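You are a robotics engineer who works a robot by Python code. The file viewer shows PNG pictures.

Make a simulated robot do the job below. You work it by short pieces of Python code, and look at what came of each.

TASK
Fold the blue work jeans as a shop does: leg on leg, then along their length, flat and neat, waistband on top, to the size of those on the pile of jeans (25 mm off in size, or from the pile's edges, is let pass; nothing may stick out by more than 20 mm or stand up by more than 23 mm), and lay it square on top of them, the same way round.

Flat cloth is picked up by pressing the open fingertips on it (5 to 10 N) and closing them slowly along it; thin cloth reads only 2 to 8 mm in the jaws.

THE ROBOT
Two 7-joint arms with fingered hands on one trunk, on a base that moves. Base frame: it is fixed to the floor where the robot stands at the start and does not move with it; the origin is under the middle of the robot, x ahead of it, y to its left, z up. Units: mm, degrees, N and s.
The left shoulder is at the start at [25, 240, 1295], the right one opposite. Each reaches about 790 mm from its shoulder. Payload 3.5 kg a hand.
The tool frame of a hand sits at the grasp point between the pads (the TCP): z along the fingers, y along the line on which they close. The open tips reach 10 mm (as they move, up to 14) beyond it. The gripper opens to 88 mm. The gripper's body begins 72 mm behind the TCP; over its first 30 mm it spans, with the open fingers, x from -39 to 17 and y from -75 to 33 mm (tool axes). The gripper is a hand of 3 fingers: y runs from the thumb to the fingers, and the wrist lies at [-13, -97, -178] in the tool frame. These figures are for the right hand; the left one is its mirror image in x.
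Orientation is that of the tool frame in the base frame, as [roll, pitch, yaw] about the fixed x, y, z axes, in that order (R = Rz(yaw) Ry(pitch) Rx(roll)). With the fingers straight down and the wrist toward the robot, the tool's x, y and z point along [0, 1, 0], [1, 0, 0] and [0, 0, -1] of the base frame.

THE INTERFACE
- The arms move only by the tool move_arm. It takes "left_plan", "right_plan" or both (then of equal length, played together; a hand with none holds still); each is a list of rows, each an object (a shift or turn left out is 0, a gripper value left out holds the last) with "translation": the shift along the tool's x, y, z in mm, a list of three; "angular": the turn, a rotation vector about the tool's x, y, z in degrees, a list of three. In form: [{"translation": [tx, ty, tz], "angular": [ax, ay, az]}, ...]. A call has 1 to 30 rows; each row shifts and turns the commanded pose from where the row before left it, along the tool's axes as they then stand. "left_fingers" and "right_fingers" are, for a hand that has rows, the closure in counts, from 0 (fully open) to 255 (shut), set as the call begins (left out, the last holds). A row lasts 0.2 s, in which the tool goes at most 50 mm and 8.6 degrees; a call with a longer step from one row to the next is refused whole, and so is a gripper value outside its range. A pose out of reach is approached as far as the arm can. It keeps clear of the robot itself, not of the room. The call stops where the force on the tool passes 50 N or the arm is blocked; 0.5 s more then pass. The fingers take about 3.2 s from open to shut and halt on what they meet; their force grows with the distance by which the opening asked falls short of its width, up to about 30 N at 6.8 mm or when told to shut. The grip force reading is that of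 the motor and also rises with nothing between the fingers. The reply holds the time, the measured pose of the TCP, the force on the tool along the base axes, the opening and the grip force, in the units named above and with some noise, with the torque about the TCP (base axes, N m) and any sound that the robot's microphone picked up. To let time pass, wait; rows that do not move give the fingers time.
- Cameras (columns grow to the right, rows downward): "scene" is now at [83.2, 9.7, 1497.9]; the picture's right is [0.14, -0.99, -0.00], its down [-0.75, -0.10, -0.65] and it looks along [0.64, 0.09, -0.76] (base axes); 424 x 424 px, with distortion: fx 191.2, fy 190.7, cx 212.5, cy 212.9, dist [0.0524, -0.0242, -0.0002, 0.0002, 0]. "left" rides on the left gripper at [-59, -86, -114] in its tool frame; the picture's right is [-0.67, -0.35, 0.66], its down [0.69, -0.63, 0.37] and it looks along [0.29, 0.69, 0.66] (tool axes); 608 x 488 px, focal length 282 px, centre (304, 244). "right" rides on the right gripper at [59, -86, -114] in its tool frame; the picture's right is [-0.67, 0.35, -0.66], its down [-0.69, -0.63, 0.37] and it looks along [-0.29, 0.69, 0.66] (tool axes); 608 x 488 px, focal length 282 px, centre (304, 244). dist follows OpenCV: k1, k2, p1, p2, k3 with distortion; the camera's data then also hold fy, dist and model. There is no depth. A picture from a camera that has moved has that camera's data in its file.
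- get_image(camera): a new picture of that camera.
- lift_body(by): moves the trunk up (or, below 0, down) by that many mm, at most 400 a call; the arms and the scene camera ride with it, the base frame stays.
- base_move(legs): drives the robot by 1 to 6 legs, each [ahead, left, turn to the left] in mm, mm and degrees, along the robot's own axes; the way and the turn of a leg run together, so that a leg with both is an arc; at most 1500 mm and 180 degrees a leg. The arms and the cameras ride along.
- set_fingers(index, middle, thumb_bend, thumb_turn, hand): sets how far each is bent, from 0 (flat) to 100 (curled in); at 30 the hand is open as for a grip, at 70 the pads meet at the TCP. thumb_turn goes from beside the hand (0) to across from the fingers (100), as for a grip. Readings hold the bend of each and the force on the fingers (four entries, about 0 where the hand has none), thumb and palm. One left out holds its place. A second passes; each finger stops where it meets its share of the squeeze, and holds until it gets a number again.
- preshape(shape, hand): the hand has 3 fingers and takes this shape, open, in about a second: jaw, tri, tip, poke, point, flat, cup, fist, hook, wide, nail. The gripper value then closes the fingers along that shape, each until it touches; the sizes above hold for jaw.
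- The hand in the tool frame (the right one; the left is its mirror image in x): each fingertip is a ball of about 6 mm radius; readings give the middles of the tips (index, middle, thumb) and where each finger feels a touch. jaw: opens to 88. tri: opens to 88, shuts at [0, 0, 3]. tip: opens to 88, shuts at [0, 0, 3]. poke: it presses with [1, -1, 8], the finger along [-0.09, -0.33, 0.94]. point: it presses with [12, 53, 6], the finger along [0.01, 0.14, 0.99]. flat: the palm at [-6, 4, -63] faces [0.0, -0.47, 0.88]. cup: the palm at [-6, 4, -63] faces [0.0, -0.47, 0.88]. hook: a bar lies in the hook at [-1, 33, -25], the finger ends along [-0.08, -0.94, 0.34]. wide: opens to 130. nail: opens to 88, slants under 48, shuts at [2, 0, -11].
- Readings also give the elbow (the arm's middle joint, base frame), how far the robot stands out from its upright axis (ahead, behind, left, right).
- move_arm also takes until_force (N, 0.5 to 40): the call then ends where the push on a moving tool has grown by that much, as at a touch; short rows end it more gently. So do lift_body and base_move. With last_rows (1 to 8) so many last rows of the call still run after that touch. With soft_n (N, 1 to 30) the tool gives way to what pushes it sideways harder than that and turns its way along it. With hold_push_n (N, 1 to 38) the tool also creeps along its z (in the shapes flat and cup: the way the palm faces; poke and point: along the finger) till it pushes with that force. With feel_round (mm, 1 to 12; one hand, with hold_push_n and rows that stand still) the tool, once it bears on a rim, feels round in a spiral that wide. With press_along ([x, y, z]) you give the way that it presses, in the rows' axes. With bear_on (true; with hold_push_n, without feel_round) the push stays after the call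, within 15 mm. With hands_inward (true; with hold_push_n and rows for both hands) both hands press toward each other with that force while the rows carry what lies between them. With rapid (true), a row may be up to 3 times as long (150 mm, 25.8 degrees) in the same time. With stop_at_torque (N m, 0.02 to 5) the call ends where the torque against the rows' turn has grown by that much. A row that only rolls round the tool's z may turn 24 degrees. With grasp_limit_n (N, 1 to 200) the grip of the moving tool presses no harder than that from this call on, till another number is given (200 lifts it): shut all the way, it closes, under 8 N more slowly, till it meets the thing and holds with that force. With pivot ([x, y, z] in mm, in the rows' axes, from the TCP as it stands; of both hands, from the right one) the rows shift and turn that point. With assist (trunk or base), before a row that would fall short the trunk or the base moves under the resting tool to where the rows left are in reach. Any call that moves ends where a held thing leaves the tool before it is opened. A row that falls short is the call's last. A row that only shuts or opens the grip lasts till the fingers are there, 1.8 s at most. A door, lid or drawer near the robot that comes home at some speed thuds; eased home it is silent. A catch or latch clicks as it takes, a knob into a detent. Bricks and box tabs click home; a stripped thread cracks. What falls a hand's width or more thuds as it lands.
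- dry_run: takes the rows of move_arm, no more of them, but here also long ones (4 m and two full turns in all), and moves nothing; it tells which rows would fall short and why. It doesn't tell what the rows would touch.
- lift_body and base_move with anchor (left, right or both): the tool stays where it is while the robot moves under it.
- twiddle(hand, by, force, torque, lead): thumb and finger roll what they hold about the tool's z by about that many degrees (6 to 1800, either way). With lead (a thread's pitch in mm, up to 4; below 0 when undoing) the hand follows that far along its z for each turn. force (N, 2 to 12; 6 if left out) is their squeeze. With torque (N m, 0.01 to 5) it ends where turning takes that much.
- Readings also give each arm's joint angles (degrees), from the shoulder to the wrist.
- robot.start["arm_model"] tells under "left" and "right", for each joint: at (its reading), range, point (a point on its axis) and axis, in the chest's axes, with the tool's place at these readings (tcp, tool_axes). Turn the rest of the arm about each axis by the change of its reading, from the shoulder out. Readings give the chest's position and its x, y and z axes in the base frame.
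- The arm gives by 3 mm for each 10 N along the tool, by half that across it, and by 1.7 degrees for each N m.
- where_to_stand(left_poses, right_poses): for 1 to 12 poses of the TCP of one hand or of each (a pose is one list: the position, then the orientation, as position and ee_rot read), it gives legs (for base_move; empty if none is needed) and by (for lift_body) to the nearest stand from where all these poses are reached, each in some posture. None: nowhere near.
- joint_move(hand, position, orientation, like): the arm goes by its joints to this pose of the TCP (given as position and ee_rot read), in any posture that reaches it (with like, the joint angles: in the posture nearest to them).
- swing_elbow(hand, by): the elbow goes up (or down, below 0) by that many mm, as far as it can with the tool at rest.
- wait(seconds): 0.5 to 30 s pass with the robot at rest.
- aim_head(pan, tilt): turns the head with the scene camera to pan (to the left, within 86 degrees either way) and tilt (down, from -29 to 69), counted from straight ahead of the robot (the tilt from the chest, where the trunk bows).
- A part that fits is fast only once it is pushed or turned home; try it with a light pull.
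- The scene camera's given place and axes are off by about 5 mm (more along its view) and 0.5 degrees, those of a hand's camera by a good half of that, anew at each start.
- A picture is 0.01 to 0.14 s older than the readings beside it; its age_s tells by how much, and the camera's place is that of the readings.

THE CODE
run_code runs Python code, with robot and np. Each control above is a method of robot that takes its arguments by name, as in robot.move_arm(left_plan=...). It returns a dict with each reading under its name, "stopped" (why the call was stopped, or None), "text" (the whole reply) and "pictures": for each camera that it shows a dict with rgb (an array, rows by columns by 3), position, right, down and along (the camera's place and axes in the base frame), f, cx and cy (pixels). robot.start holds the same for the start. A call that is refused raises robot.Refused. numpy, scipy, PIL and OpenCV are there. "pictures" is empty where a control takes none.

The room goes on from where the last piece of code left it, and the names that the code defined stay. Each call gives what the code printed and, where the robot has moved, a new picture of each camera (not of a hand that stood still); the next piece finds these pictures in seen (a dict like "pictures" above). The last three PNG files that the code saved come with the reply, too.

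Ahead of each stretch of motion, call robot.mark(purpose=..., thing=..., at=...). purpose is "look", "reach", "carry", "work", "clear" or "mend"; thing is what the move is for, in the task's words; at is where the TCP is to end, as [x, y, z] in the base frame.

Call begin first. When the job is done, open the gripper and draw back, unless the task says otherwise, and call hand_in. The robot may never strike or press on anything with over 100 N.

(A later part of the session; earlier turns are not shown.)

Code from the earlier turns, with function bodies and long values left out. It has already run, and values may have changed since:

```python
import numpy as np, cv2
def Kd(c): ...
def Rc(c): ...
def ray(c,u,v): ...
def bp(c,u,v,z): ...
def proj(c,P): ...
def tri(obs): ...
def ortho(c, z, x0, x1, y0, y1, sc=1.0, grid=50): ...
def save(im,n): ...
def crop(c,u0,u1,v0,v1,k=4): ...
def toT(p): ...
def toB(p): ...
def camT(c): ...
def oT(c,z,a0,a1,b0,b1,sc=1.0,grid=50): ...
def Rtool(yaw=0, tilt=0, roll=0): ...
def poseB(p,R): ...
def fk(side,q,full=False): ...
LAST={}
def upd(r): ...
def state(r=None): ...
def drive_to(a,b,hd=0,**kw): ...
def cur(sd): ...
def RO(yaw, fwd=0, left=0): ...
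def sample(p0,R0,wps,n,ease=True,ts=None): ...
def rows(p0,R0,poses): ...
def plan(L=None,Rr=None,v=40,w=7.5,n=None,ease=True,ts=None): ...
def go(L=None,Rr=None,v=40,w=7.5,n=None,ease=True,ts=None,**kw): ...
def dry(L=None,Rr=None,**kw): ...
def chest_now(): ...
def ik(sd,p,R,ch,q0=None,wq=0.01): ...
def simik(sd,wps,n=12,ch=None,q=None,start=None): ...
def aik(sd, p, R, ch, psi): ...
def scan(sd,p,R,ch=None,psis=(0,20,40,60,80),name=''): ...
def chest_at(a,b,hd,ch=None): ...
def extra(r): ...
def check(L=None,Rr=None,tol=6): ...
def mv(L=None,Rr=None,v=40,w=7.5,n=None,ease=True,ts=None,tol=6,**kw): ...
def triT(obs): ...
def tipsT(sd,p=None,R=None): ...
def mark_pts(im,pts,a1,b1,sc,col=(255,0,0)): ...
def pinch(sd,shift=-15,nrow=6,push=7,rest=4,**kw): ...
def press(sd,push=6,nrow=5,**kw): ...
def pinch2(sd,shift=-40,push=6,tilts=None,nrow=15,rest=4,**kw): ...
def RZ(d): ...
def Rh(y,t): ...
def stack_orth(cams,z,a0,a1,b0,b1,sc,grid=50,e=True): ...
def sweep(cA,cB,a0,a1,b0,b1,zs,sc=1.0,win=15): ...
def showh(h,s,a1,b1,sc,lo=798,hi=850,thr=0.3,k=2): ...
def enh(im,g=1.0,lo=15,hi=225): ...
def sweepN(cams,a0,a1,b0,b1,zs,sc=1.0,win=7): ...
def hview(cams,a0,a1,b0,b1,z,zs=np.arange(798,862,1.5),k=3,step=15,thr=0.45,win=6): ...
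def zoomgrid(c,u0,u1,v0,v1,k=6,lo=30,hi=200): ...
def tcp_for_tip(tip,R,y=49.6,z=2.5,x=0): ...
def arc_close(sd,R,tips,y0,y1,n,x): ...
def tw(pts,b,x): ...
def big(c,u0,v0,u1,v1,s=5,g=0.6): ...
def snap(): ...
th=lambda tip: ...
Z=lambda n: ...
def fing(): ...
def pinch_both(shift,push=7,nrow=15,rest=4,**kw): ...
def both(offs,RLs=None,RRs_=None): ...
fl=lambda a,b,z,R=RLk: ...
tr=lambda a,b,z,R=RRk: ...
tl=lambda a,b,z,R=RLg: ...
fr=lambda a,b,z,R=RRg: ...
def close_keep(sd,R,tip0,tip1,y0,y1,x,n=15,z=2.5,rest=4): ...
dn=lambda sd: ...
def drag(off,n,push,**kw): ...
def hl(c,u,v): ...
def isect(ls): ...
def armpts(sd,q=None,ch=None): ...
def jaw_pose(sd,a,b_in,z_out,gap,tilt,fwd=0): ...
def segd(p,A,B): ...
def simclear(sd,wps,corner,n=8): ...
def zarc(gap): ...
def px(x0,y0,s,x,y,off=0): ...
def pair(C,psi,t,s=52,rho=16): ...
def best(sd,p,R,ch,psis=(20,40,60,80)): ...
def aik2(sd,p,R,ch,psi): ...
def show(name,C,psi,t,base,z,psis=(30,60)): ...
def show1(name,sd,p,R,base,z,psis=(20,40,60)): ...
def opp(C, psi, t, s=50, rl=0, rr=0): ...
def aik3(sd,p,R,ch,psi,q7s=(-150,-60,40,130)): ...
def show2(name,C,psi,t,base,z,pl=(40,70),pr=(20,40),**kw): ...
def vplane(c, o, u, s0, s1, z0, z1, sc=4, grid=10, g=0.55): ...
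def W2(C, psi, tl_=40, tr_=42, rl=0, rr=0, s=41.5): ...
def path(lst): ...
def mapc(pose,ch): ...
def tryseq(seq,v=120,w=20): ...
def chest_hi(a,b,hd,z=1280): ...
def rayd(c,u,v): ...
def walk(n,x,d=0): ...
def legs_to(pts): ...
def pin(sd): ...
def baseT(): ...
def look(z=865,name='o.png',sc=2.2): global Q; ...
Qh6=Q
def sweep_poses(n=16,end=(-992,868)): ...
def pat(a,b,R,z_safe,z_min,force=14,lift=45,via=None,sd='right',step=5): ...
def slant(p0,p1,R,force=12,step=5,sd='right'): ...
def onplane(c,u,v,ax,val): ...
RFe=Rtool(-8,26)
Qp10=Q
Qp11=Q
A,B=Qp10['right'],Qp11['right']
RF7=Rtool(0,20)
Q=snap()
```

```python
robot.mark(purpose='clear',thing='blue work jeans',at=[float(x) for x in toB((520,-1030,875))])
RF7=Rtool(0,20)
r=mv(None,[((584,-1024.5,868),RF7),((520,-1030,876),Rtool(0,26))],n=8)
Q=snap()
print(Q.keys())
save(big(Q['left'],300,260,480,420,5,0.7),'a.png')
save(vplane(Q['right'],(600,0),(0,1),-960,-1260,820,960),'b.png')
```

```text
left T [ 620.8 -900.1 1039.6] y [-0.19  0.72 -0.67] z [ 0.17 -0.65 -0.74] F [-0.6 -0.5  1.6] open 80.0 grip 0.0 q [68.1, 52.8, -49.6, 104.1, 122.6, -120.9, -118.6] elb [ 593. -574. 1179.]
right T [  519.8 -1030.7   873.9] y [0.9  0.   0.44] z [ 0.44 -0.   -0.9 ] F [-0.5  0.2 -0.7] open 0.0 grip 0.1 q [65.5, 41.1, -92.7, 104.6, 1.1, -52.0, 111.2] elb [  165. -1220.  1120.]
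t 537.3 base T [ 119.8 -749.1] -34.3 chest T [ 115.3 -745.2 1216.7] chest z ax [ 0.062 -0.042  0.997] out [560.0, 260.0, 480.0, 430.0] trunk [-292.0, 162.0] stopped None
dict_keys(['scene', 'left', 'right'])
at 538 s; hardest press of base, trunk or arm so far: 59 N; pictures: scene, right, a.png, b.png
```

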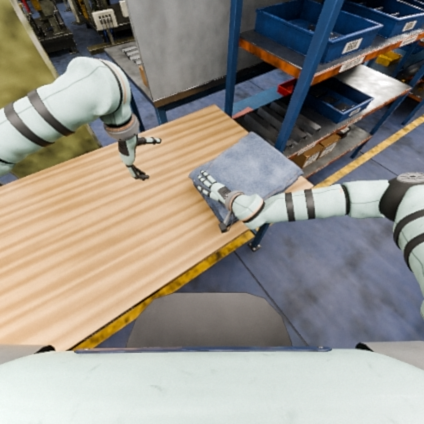

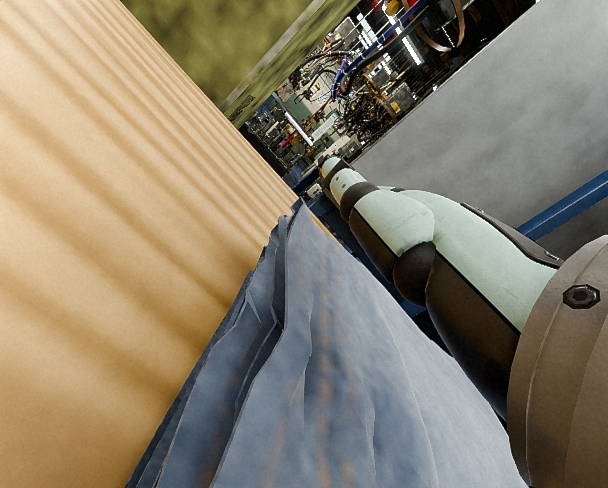

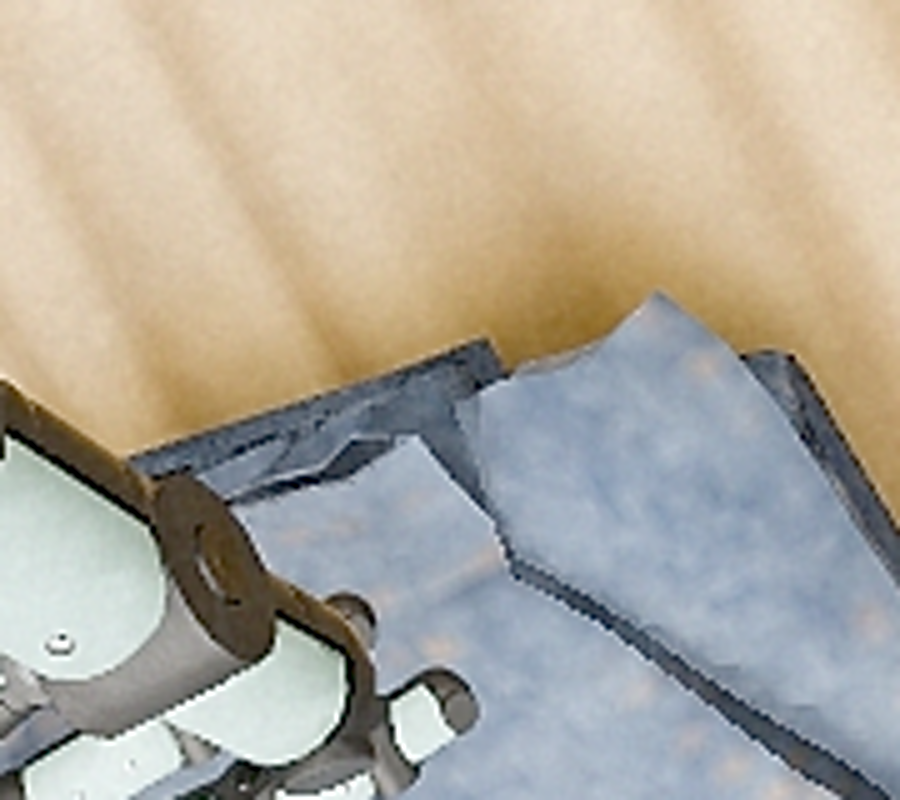

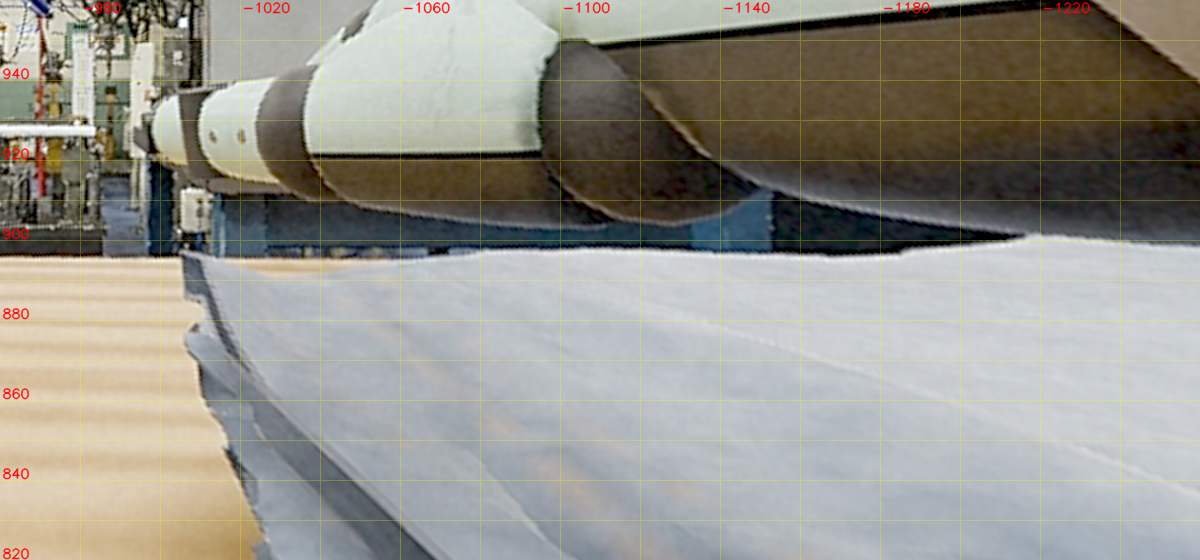

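```python
for k in ('left','right'): print(k, np.round(toT(Q[k]['position']),1))
save(big(Q['right'],230,180,350,360,6,0.7),'a.png')
save(big(Q['left'],340,300,470,400,8,0.7),'b.png')
save(oT(Q['left'],885,380,760,-1420,-960,2,50),'c.png')
```

```text
left [ 674.7 -873.2 1181.1]
right [ 392.7 -972.2  937.3]
at 538 s; hardest press of base, trunk or arm so far: 59 N; pictures: a.png, b.png, c.png
```

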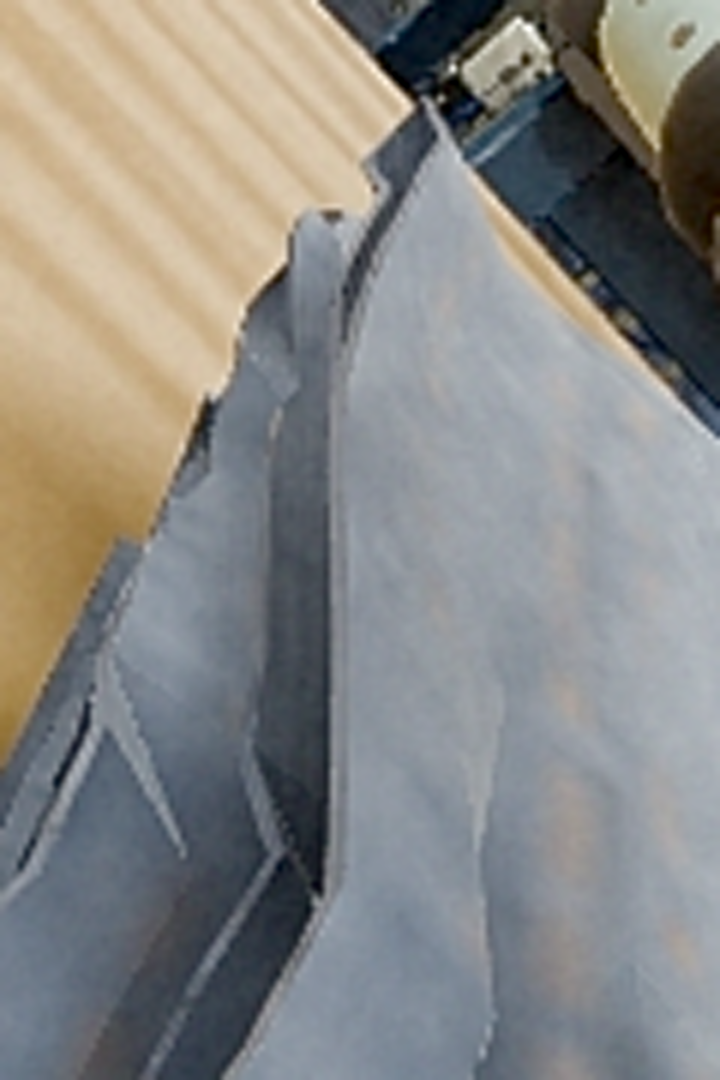

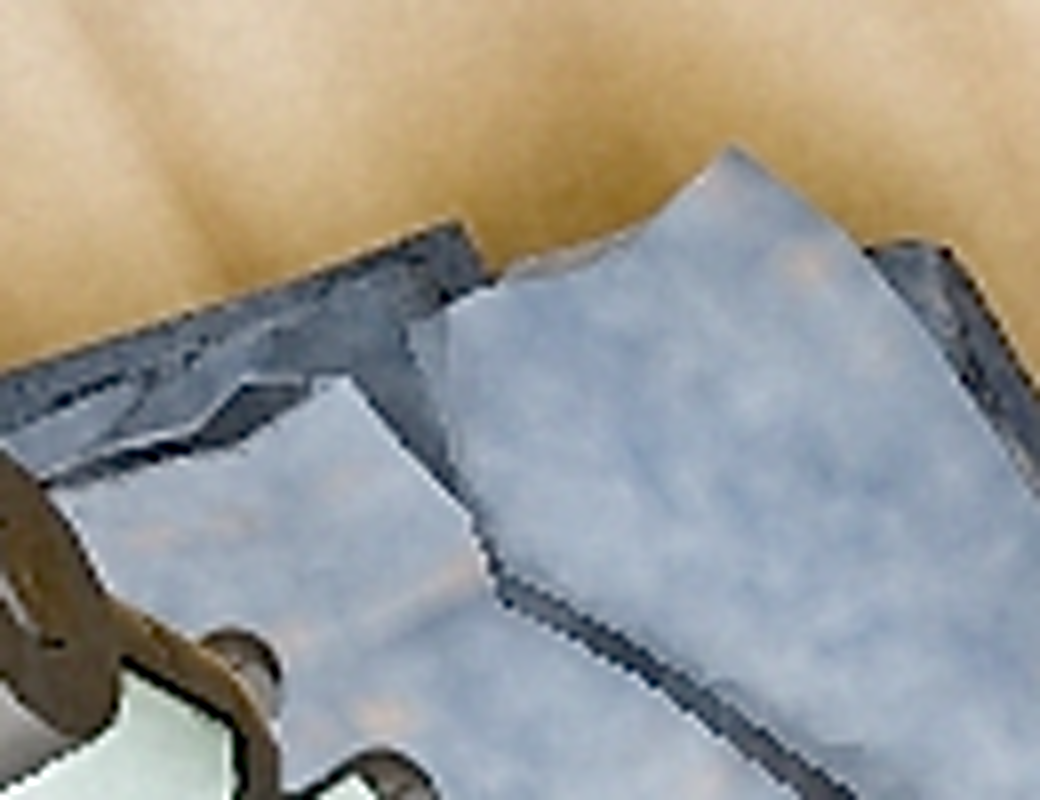

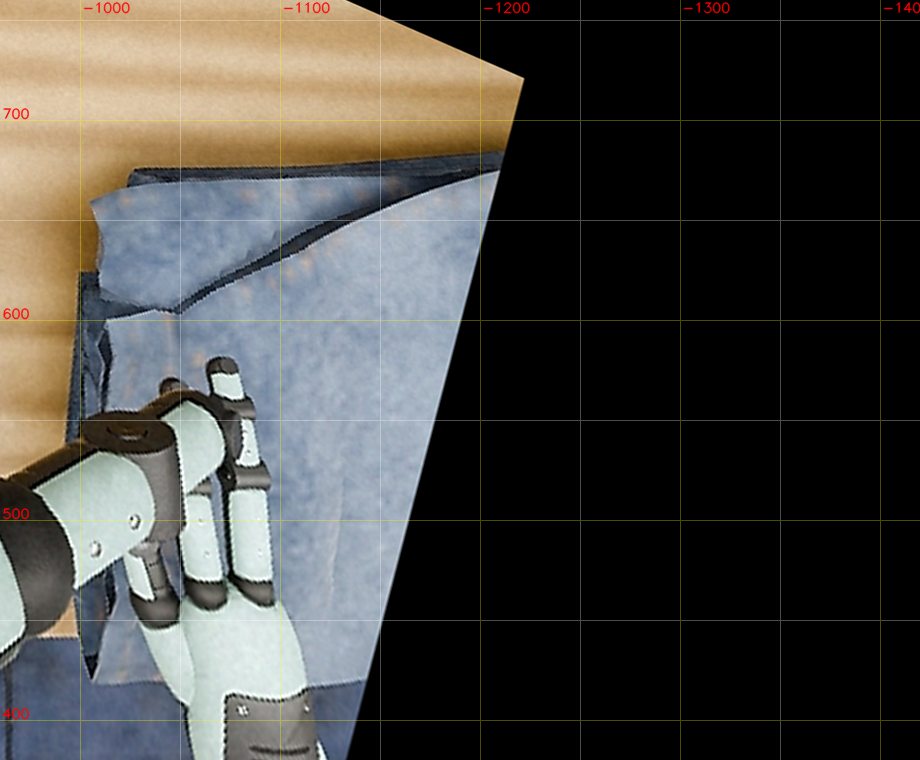

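```python
print(triT([(Q['left'],383.4-.5,347.1-.5),(Q['right'],300.8-.5,196.3-.5)]))
print(triT([(Q['left'],431.9-.5,318.3-.5),(Q['right'],280.8-.5,215.3-.5)]))
print(triT([(Q['left'],431.9-.5,318.3-.5),(Q['right'],291.3-.5,206.7-.5)]))
print(triT([(Q['left'],340+245/8-.5,300+380/8-.5),(Q['right'],291.3-.5,206.7-.5)]))
print(triT([(Q['left'],340+410/8-.5,300+325/8-.5),(Q['right'],280.8-.5,215.3-.5)]))
print(triT([(Q['left'],340+460/8-.5,300+222/8-.5),(Q['right'],230+120/6-.5,180+540/6-.5)]))
for z in (870,875,880,885,890): print(z, onplane(Q['left'],431.4,317.8,2,z))
```

```text
(array([  603.6, -1006.5,   896.9]), [array([-0.4, -0.9]), array([1.1, 0.5])])
(array([  658.3, -1015.8,   858.7]), [array([-0.3, -0.5]), array([0.5, 0.3])])
(array([  658.7, -1013.6,   871.1]), [array([1.1, 2.2]), array([-2.3, -1. ])])
(array([  589.3, -1005.3,   889.4]), [array([-0.3, -0.8]), array([1.1, 0.5])])
(array([  609.7, -1010.8,   874.4]), [array([-1.5, -3.3]), array([4.2, 1.8])])
(array([  612.8, -1027.6,   816.6]), [array([-0.5, -1. ]), array([1.3, 0.6])])
870 [  658.8 -1011.4   870. ]
875 [  659.1 -1009.2   875. ]
880 [  659.3 -1007.    880. ]
885 [  659.6 -1004.8   885. ]
890 [  659.9 -1002.5   890. ]
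at 538 s; hardest press of base, trunk or arm so far: 59 N; pictures: none, as the robot has not moved
```

```python
robot.mark(purpose='clear',thing='blue work jeans',at=[float(x) for x in toB((345,-1110,880))])
r=mv(None,[((345,-1110,880),Rtool(0,27))],n=8)
Q2=snap()
print(np.round(toT(Q2['right']['position'])), np.round(tipsT('right')))
save(vplane(Q2['right'],(600,0),(0,1),-960,-1460,790,960,sc=3),'a.png')
save(vplane(Q2['right'],(415,0),(0,1),-980,-1330,790,930,sc=4),'b.png')
save(oT(Q2['left'],882,380,760,-1300,-960,2.4,50),'c.png')
```

```text
left T [ 620.3 -900.6 1039.7] y [-0.19  0.72 -0.67] z [ 0.17 -0.65 -0.74] F [-1.   0.3  1.1] open 80.0 grip 0.1 q [68.0, 52.7, -49.6, 104.0, 122.6, -120.9, -118.7] elb [ 593. -575. 1179.]
right T [  345.1 -1110.2   879.9] y [ 0.89 -0.    0.45] z [ 0.45  0.   -0.89] F [-0.8 -1.5 -1.3] open 0.0 grip 0.0 q [50.9, 73.9, -94.4, 127.9, -26.6, -44.6, 121.0] elb [   -5. -1267.  1165.]
t 540.3 base T [ 119.8 -749.1] -34.3 chest T [ 114.3 -745.5 1217. ] chest z ax [ 0.061 -0.042  0.997] out [550.0, 260.0, 480.0, 570.0] trunk [-292.0, 162.0] stopped None
[  217. -1052.   943.] [[  408. -1100.   933.]
 [  417. -1119.   934.]
 [  369. -1076.   937.]]
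at 540 s; hardest press of base, trunk or arm so far: 59 N; pictures: scene, right, a.png, b.png, c.png
```

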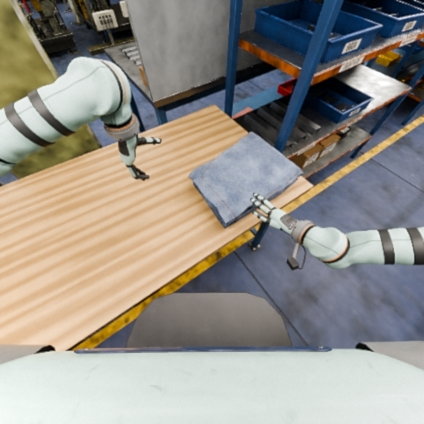

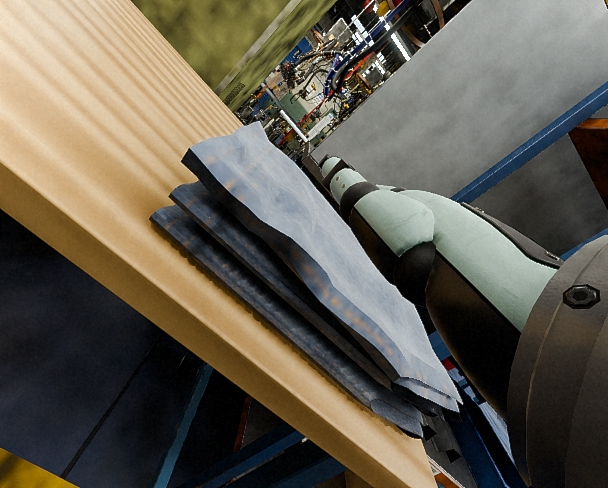

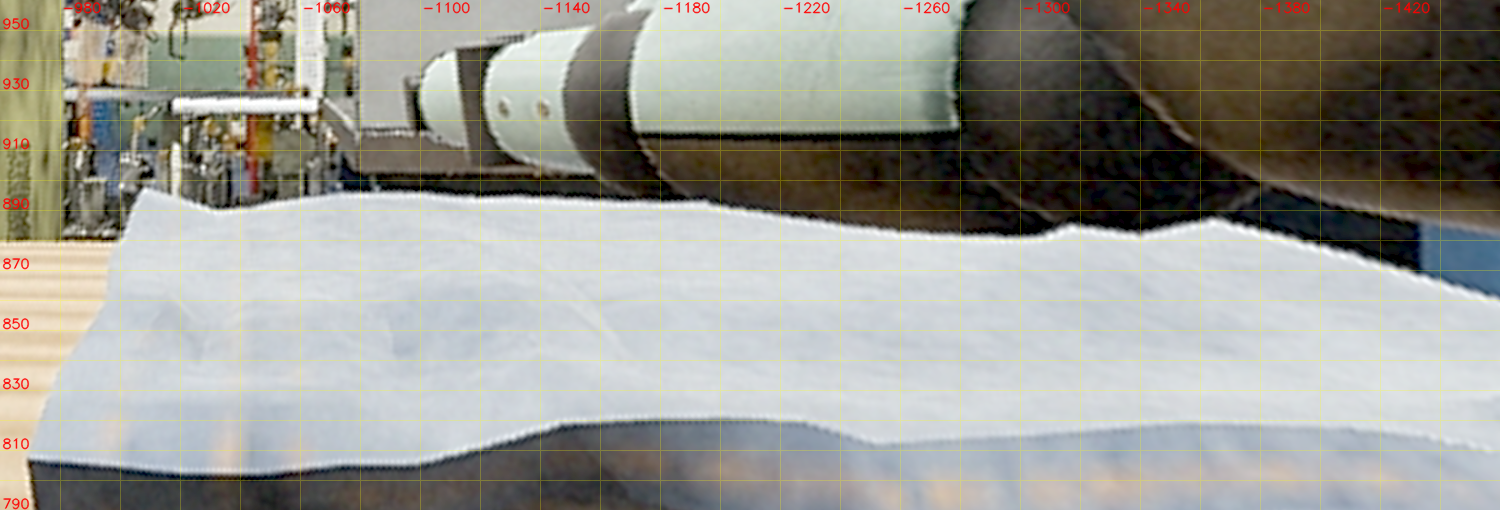

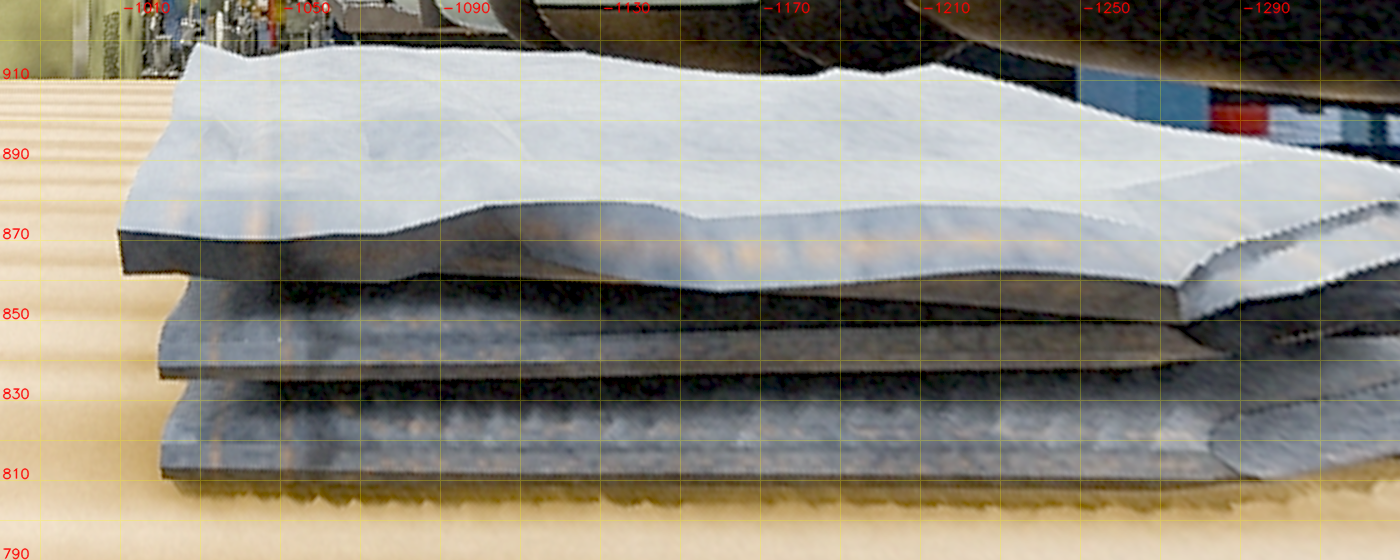

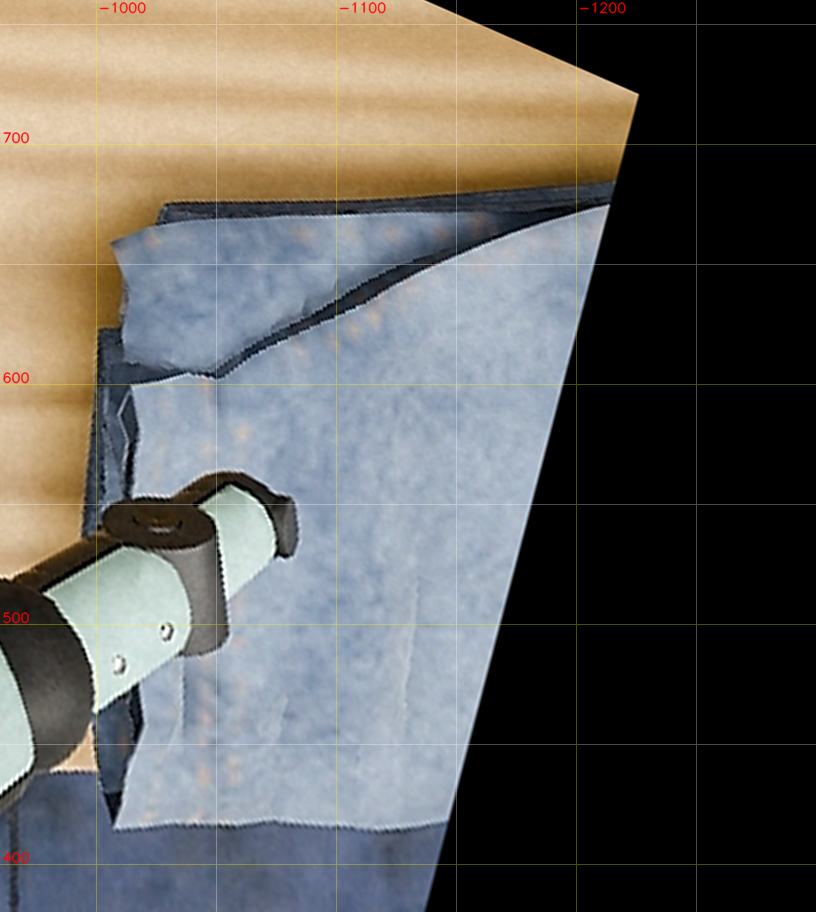

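```python
save(vplane(Q['right'],(600,0),(0,1),-990,-1240,870,915,sc=6,grid=5),'a.png')
save(vplane(Q2['right'],(600,0),(0,1),-990,-1240,870,915,sc=6,grid=5),'b.png')
save(oT(Q2['left'],893,560,700,-1220,-990,5,10),'c.png')
```

```text
at 540 s; hardest press of base, trunk or arm so far: 59 N; pictures: a.png, b.png, c.png
```

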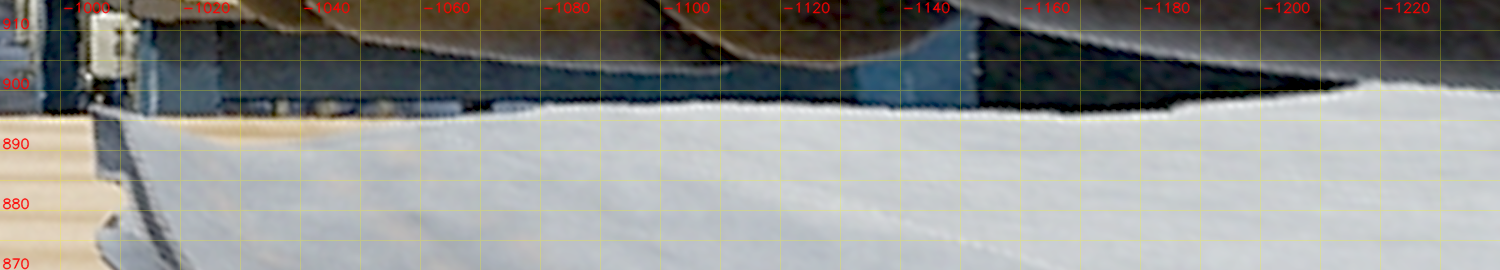

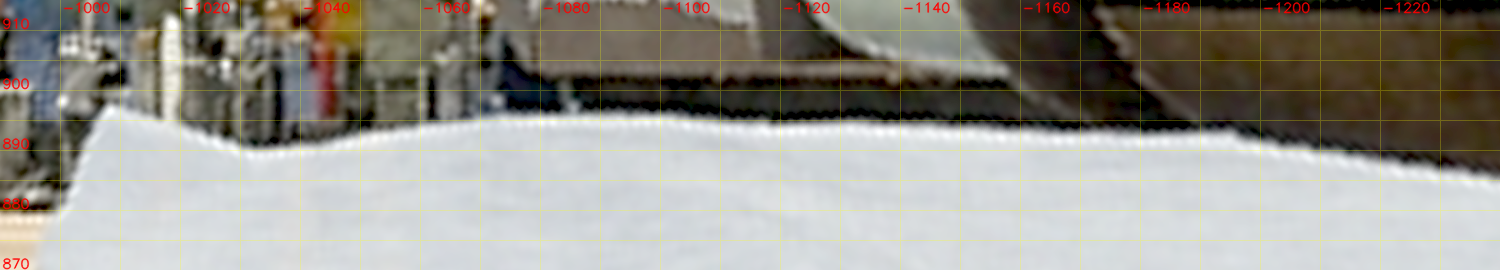

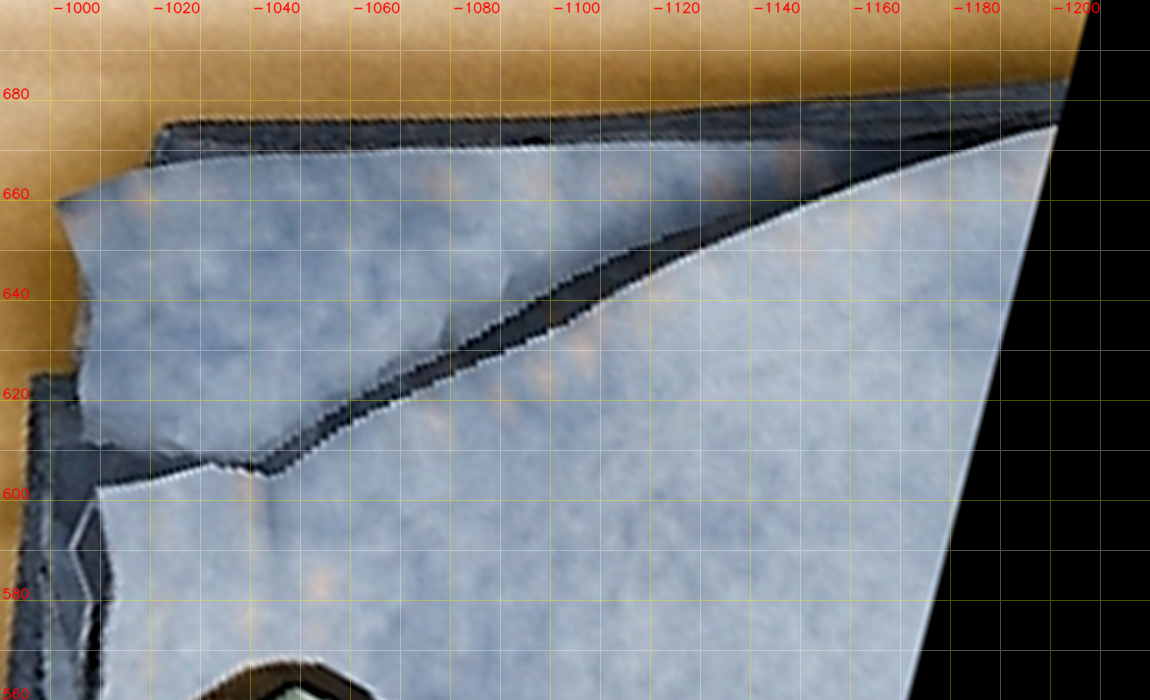

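```python
RF8=Rtool(0,18)
off=tipsT('right',np.zeros(3),RF8); print(np.round(off,1))
pR=np.array([612,-1075,888.])-off[0]; print(pR)
pl,RL=cur('left')
pL=np.array([596,-1011.5,878.])
for L,Rr in (([(pL+[0,0,47],RL),(pL,RL)],[(pR+[0,0,38],RF8),(pR,RF8)]),):
    print(robot.dry_run(**plan(L,Rr,40,7.5,24,True,None))['text'][:600])
```

```text
[[70.1 10.3 42.8]
 [78.8 -8.9 43.1]
 [31.9 34.2 52.9]]
[  541.88190724 -1085.3          845.23946834]
every row is in reach
left fingertips at the last pose, as now bent (base frame): [[768.0, -845.0, 843.0], [755.0, -851.0, 842.0], [796.0, -913.0, 911.0]]
right fingertips at the last pose, as now bent (base frame): [[805.0, -939.0, 890.0], [818.0, -955.0, 891.0], [764.0, -922.0, 900.0]]
at 543 s; hardest press of base, trunk or arm so far: 59 N; pictures: scene
```

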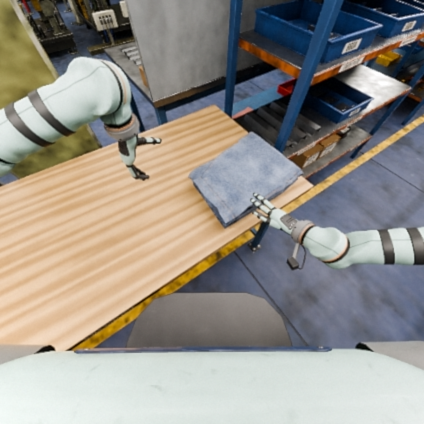

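```python
robot.mark(purpose='reach',thing='waistband of the blue work jeans',at=[float(x) for x in toB(pL+[0,0,40])])
r=mv([(pL+[0,0,40],RL)],[(pR+[0,0,28],RF8)],n=17,left_fingers=255)
print(np.round(tipsT('left'),1)); print(np.round(tipsT('right'),1))
Q3=snap()
save(vplane(Q3['right'],(600,0),(0,1),-950,-1150,850,960,sc=6,grid=10),'a.png')
```

```text
left T [  596.6 -1011.1   917.4] y [-0.19  0.72 -0.67] z [ 0.17 -0.65 -0.74] F [-0.1 -0.8  1.4] open 0.0 grip 3.3 q [63.8, 27.2, -54.4, 80.0, 97.5, -110.2, -128.4] elb [ 551. -680. 1102.]
right T [  542.4 -1084.5   875. ] y [0.95 0.   0.32] z [ 0.32  0.   -0.95] F [-2.6 -0.3 -0.2] open 0.0 grip 0.0 q [76.8, 42.3, -100.4, 95.3, 11.7, -37.5, 106.8] elb [  188. -1223.  1173.]
t 546.5 base T [ 119.8 -749.1] -34.3 chest T [ 115.3 -745.8 1217.6] chest z ax [ 0.061 -0.042  0.997] out [620.0, 260.0, 370.0, 430.0] trunk [-292.0, 162.0] stopped None
[[  601.1 -1009.4   913.3]
 [  587.5 -1011.9   914.2]
 [  596.6 -1015.9   918.4]]
[[  611.6 -1075.9   916.7]
 [  620.9 -1093.4   918.7]
 [  573.8 -1050.4   928.2]]
at 546 s; hardest press of base, trunk or arm so far: 59 N; pictures: scene, right, left, a.png
```

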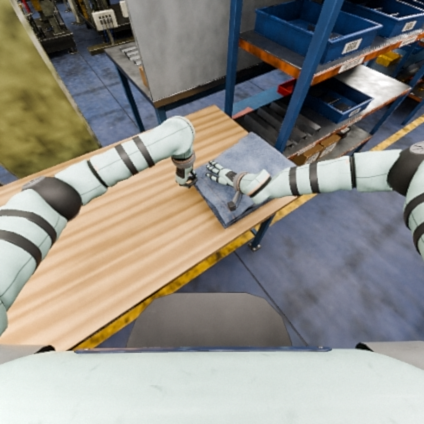

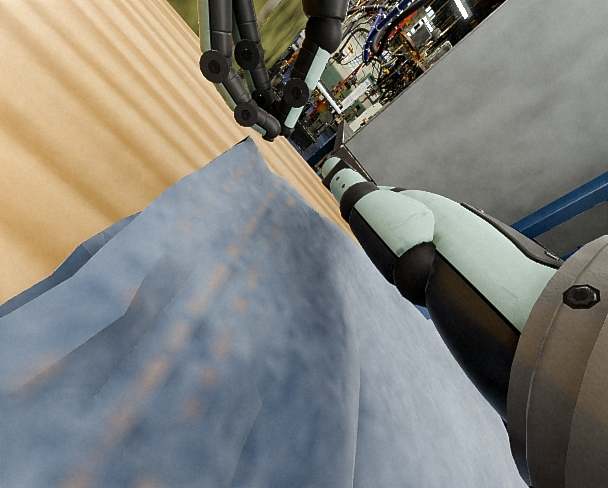

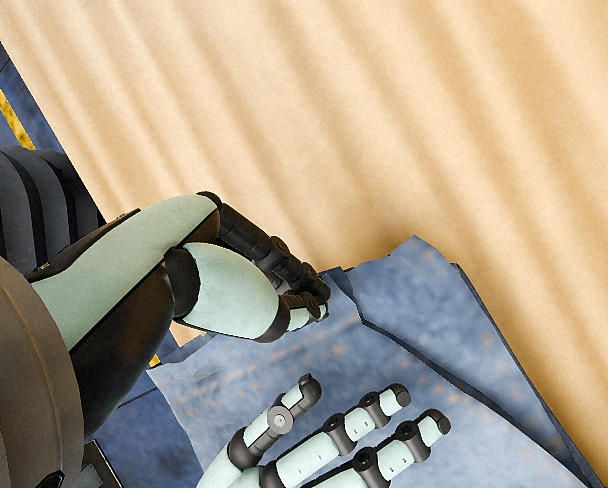

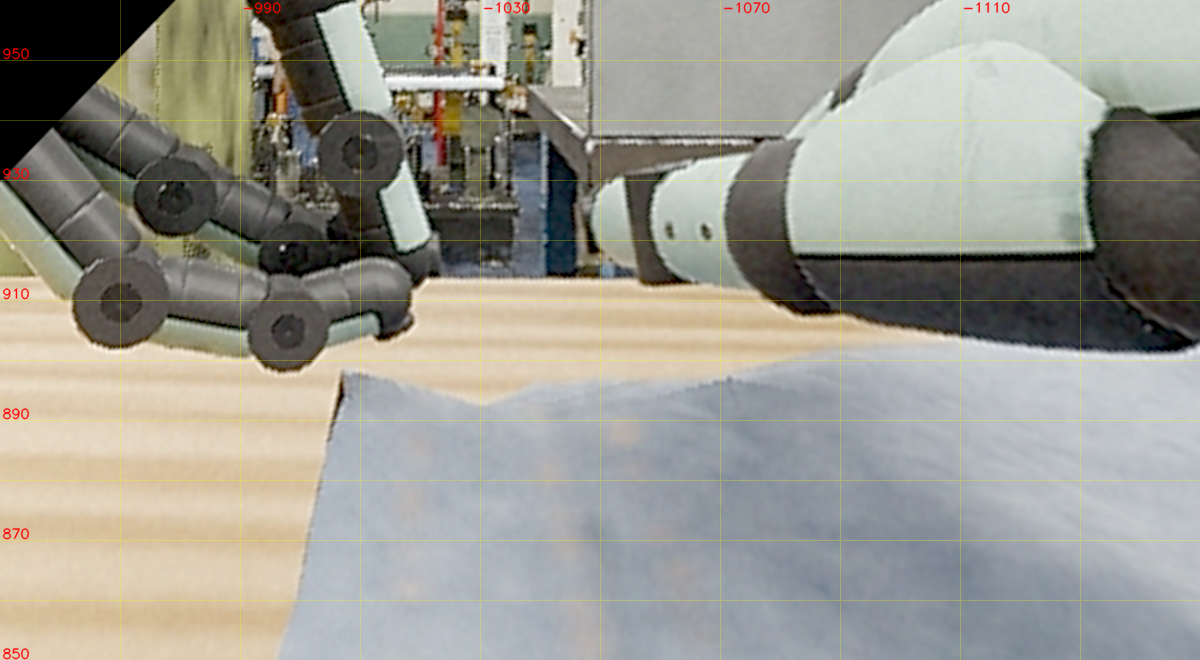

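```python
robot.mark(purpose='work',thing='waistband of the blue work jeans',at=[float(x) for x in toB(pL+[1,-1,-3])])
r=mv([(pL+[1,-1,-3],RL)],[(pR,RF8)],n=9,until_force=12)
print(np.round(tipsT('left'),1)); print(np.round(tipsT('right'),1))
print(LAST['left_finger forces'],LAST['right_finger forces'])
Q4=snap()
save(vplane(Q4['right'],(600,0),(0,1),-950,-1150,830,930,sc=6,grid=10),'a.png')
```

```text
left T [  596.5 -1012.9   875.9] y [-0.19  0.72 -0.67] z [ 0.17 -0.65 -0.74] F [0.2 1.7 3. ] open 0.0 grip 21.9 q [60.5, 24.5, -55.2, 75.4, 91.0, -104.6, -133.7] elb [ 540. -683. 1082.]
right T [  541.5 -1085.2   845.6] y [0.95 0.   0.31] z [ 0.31  0.   -0.95] F [-0.5  0.1 -0.1] open 0.0 grip 0.1 q [72.6, 39.9, -99.3, 90.8, 8.2, -35.8, 106.3] elb [  187. -1217.  1149.]
t 548.9 base T [ 119.8 -749.1] -34.3 chest T [ 114.8 -745.6 1217.6] chest z ax [ 0.061 -0.042  0.997] out [620.0, 260.0, 360.0, 420.0] trunk [-292.0, 162.0] stopped None
[[  602.7 -1014.8   877.7]
 [  587.3 -1015.    872.9]
 [  594.7 -1013.3   874.5]]
[[  610.7 -1075.3   888.6]
 [  620.4 -1094.    888.7]
 [  573.4 -1051.    898.5]]
[0.0, 0.0, 0.0, 0.0, 0.0, 0.1] [0.0, 0.0, 0.0, 0.0, 0.0, 0.0]
at 549 s; hardest press of base, trunk or arm so far: 59 N; pictures: scene, right, left, a.png
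```

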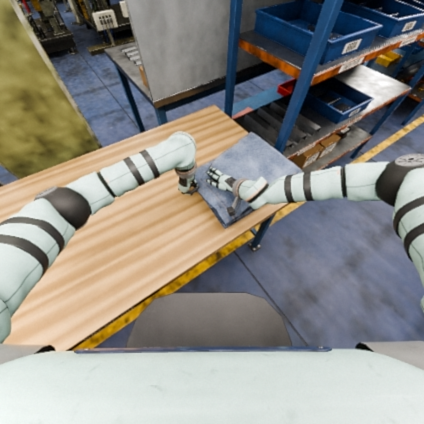

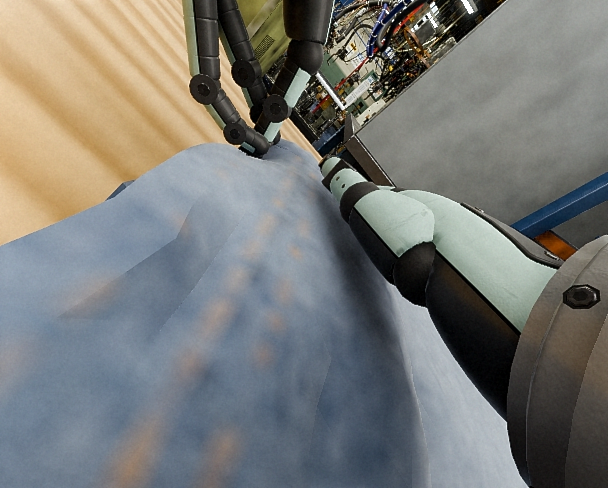

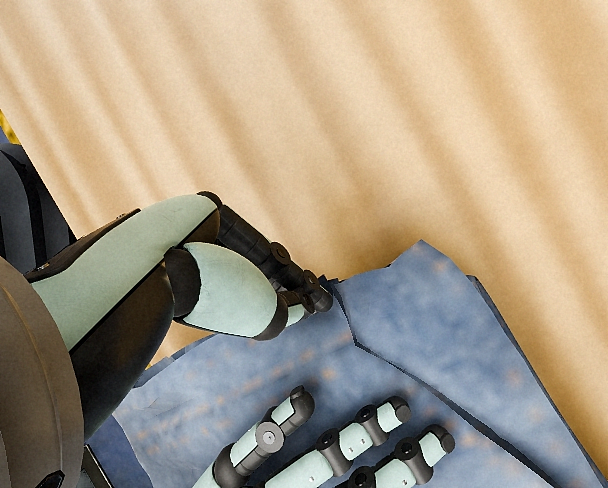

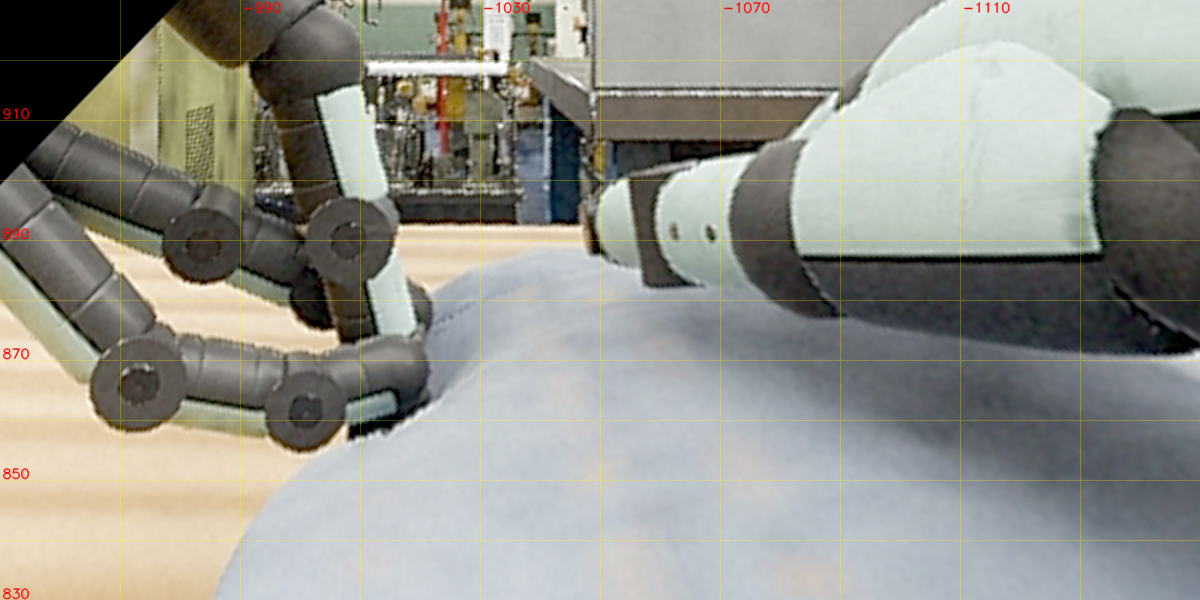

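```python
upd(robot.wait(seconds=2))
robot.mark(purpose='clear',thing='waistband of the blue work jeans',at=[float(x) for x in toB(pL+[0,12,50])])
r=mv([(pL+[1,3,25],RL),(pL+[0,12,50],RL)],[(pR+[0,0,8],RF8),(pR+[0,0,32],RF8)],n=8)
Q5=snap()
print(np.round(toT(Q5['right']['position'])))
save(vplane(Q5['right'],(600,0),(0,1),-950,-1150,850,950,sc=6,grid=10),'a.png')
```

```text
left T [ 595.8 -999.7  927.8] y [-0.19  0.72 -0.67] z [ 0.17 -0.65 -0.74] F [-1.5 -1.5 -0.9] open 0.0 grip 3.1 q [63.8, 29.9, -54.5, 84.0, 99.8, -111.6, -126.2] elb [ 558. -668. 1107.]
right T [  542.6 -1085.1   876.7] y [0.95 0.   0.31] z [ 0.31  0.   -0.95] F [ 0.5 -0.2 -1.8] open 0.0 grip 0.1 q [78.2, 42.3, -101.7, 95.4, 12.6, -37.3, 107.4] elb [  191. -1223.  1179.]
t 553.0 base T [ 119.8 -749.1] -34.3 chest T [ 115.3 -745.8 1217.2] chest z ax [ 0.061 -0.042  0.997] out [620.0, 260.0, 380.0, 430.0] trunk [-292.0, 162.0] stopped None
[  426. -1027.   958.]
at 553 s; hardest press of base, trunk or arm so far: 59 N; pictures: scene, right, left, a.png
```

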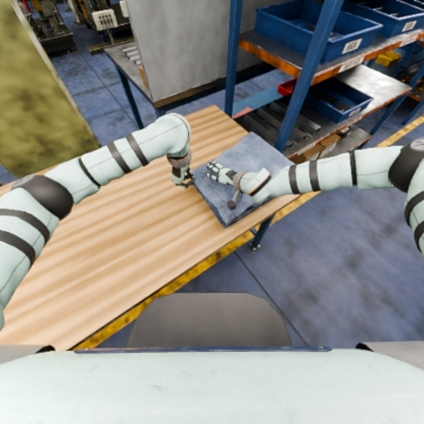

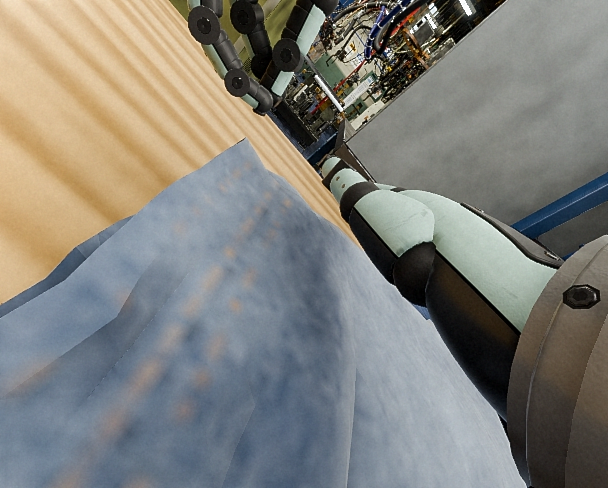

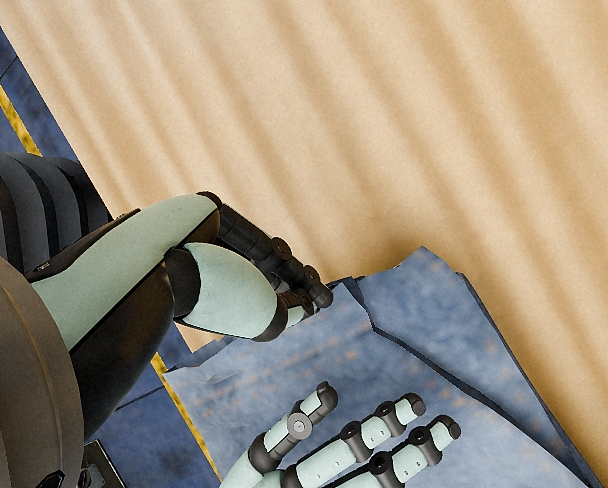

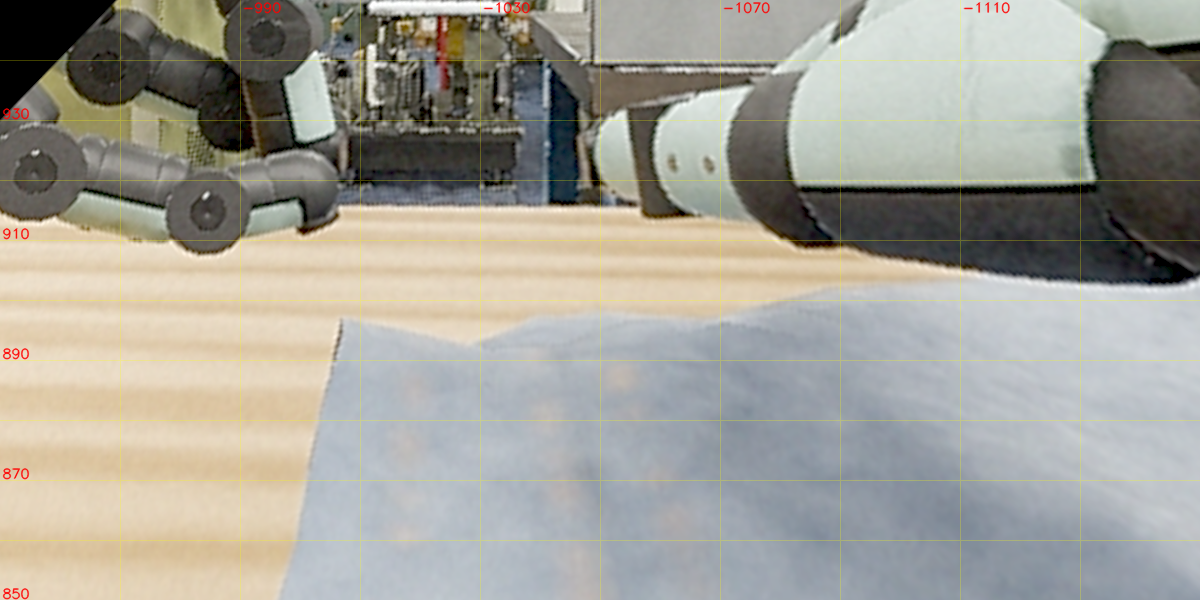

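```python
save(big(Q5['left'],310,250,400,340,9,0.7),'a.png')
save(big(Q5['right'],215,115,305,205,9,0.7),'b.png')
for qq in (Q3,Q5): print(np.round(toT(qq['left']['position']),1),np.round(toT(qq['right']['position']),1))
print(triT([(Q3['left'],340.5,266.5),(Q3['right'],249,136)]))
print(triT([(Q5['left'],342.5,281.5),(Q5['right'],245,138)]))
```

```text
[ 650.4 -984.3 1059. ] [  425.  -1026.2   955.4]
[ 649.5 -972.7 1069.4] [  426.  -1026.8   958. ]
(array([  611.4, -1006.8,   894. ]), [array([-0.7, -1. ]), array([0.9, 0.8])])
(array([  604.5, -1006.6,   894.6]), [array([0.1, 0.1]), array([-0.1, -0.1])])
at 553 s; hardest press of base, trunk or arm so far: 59 N; pictures: a.png, b.png
```

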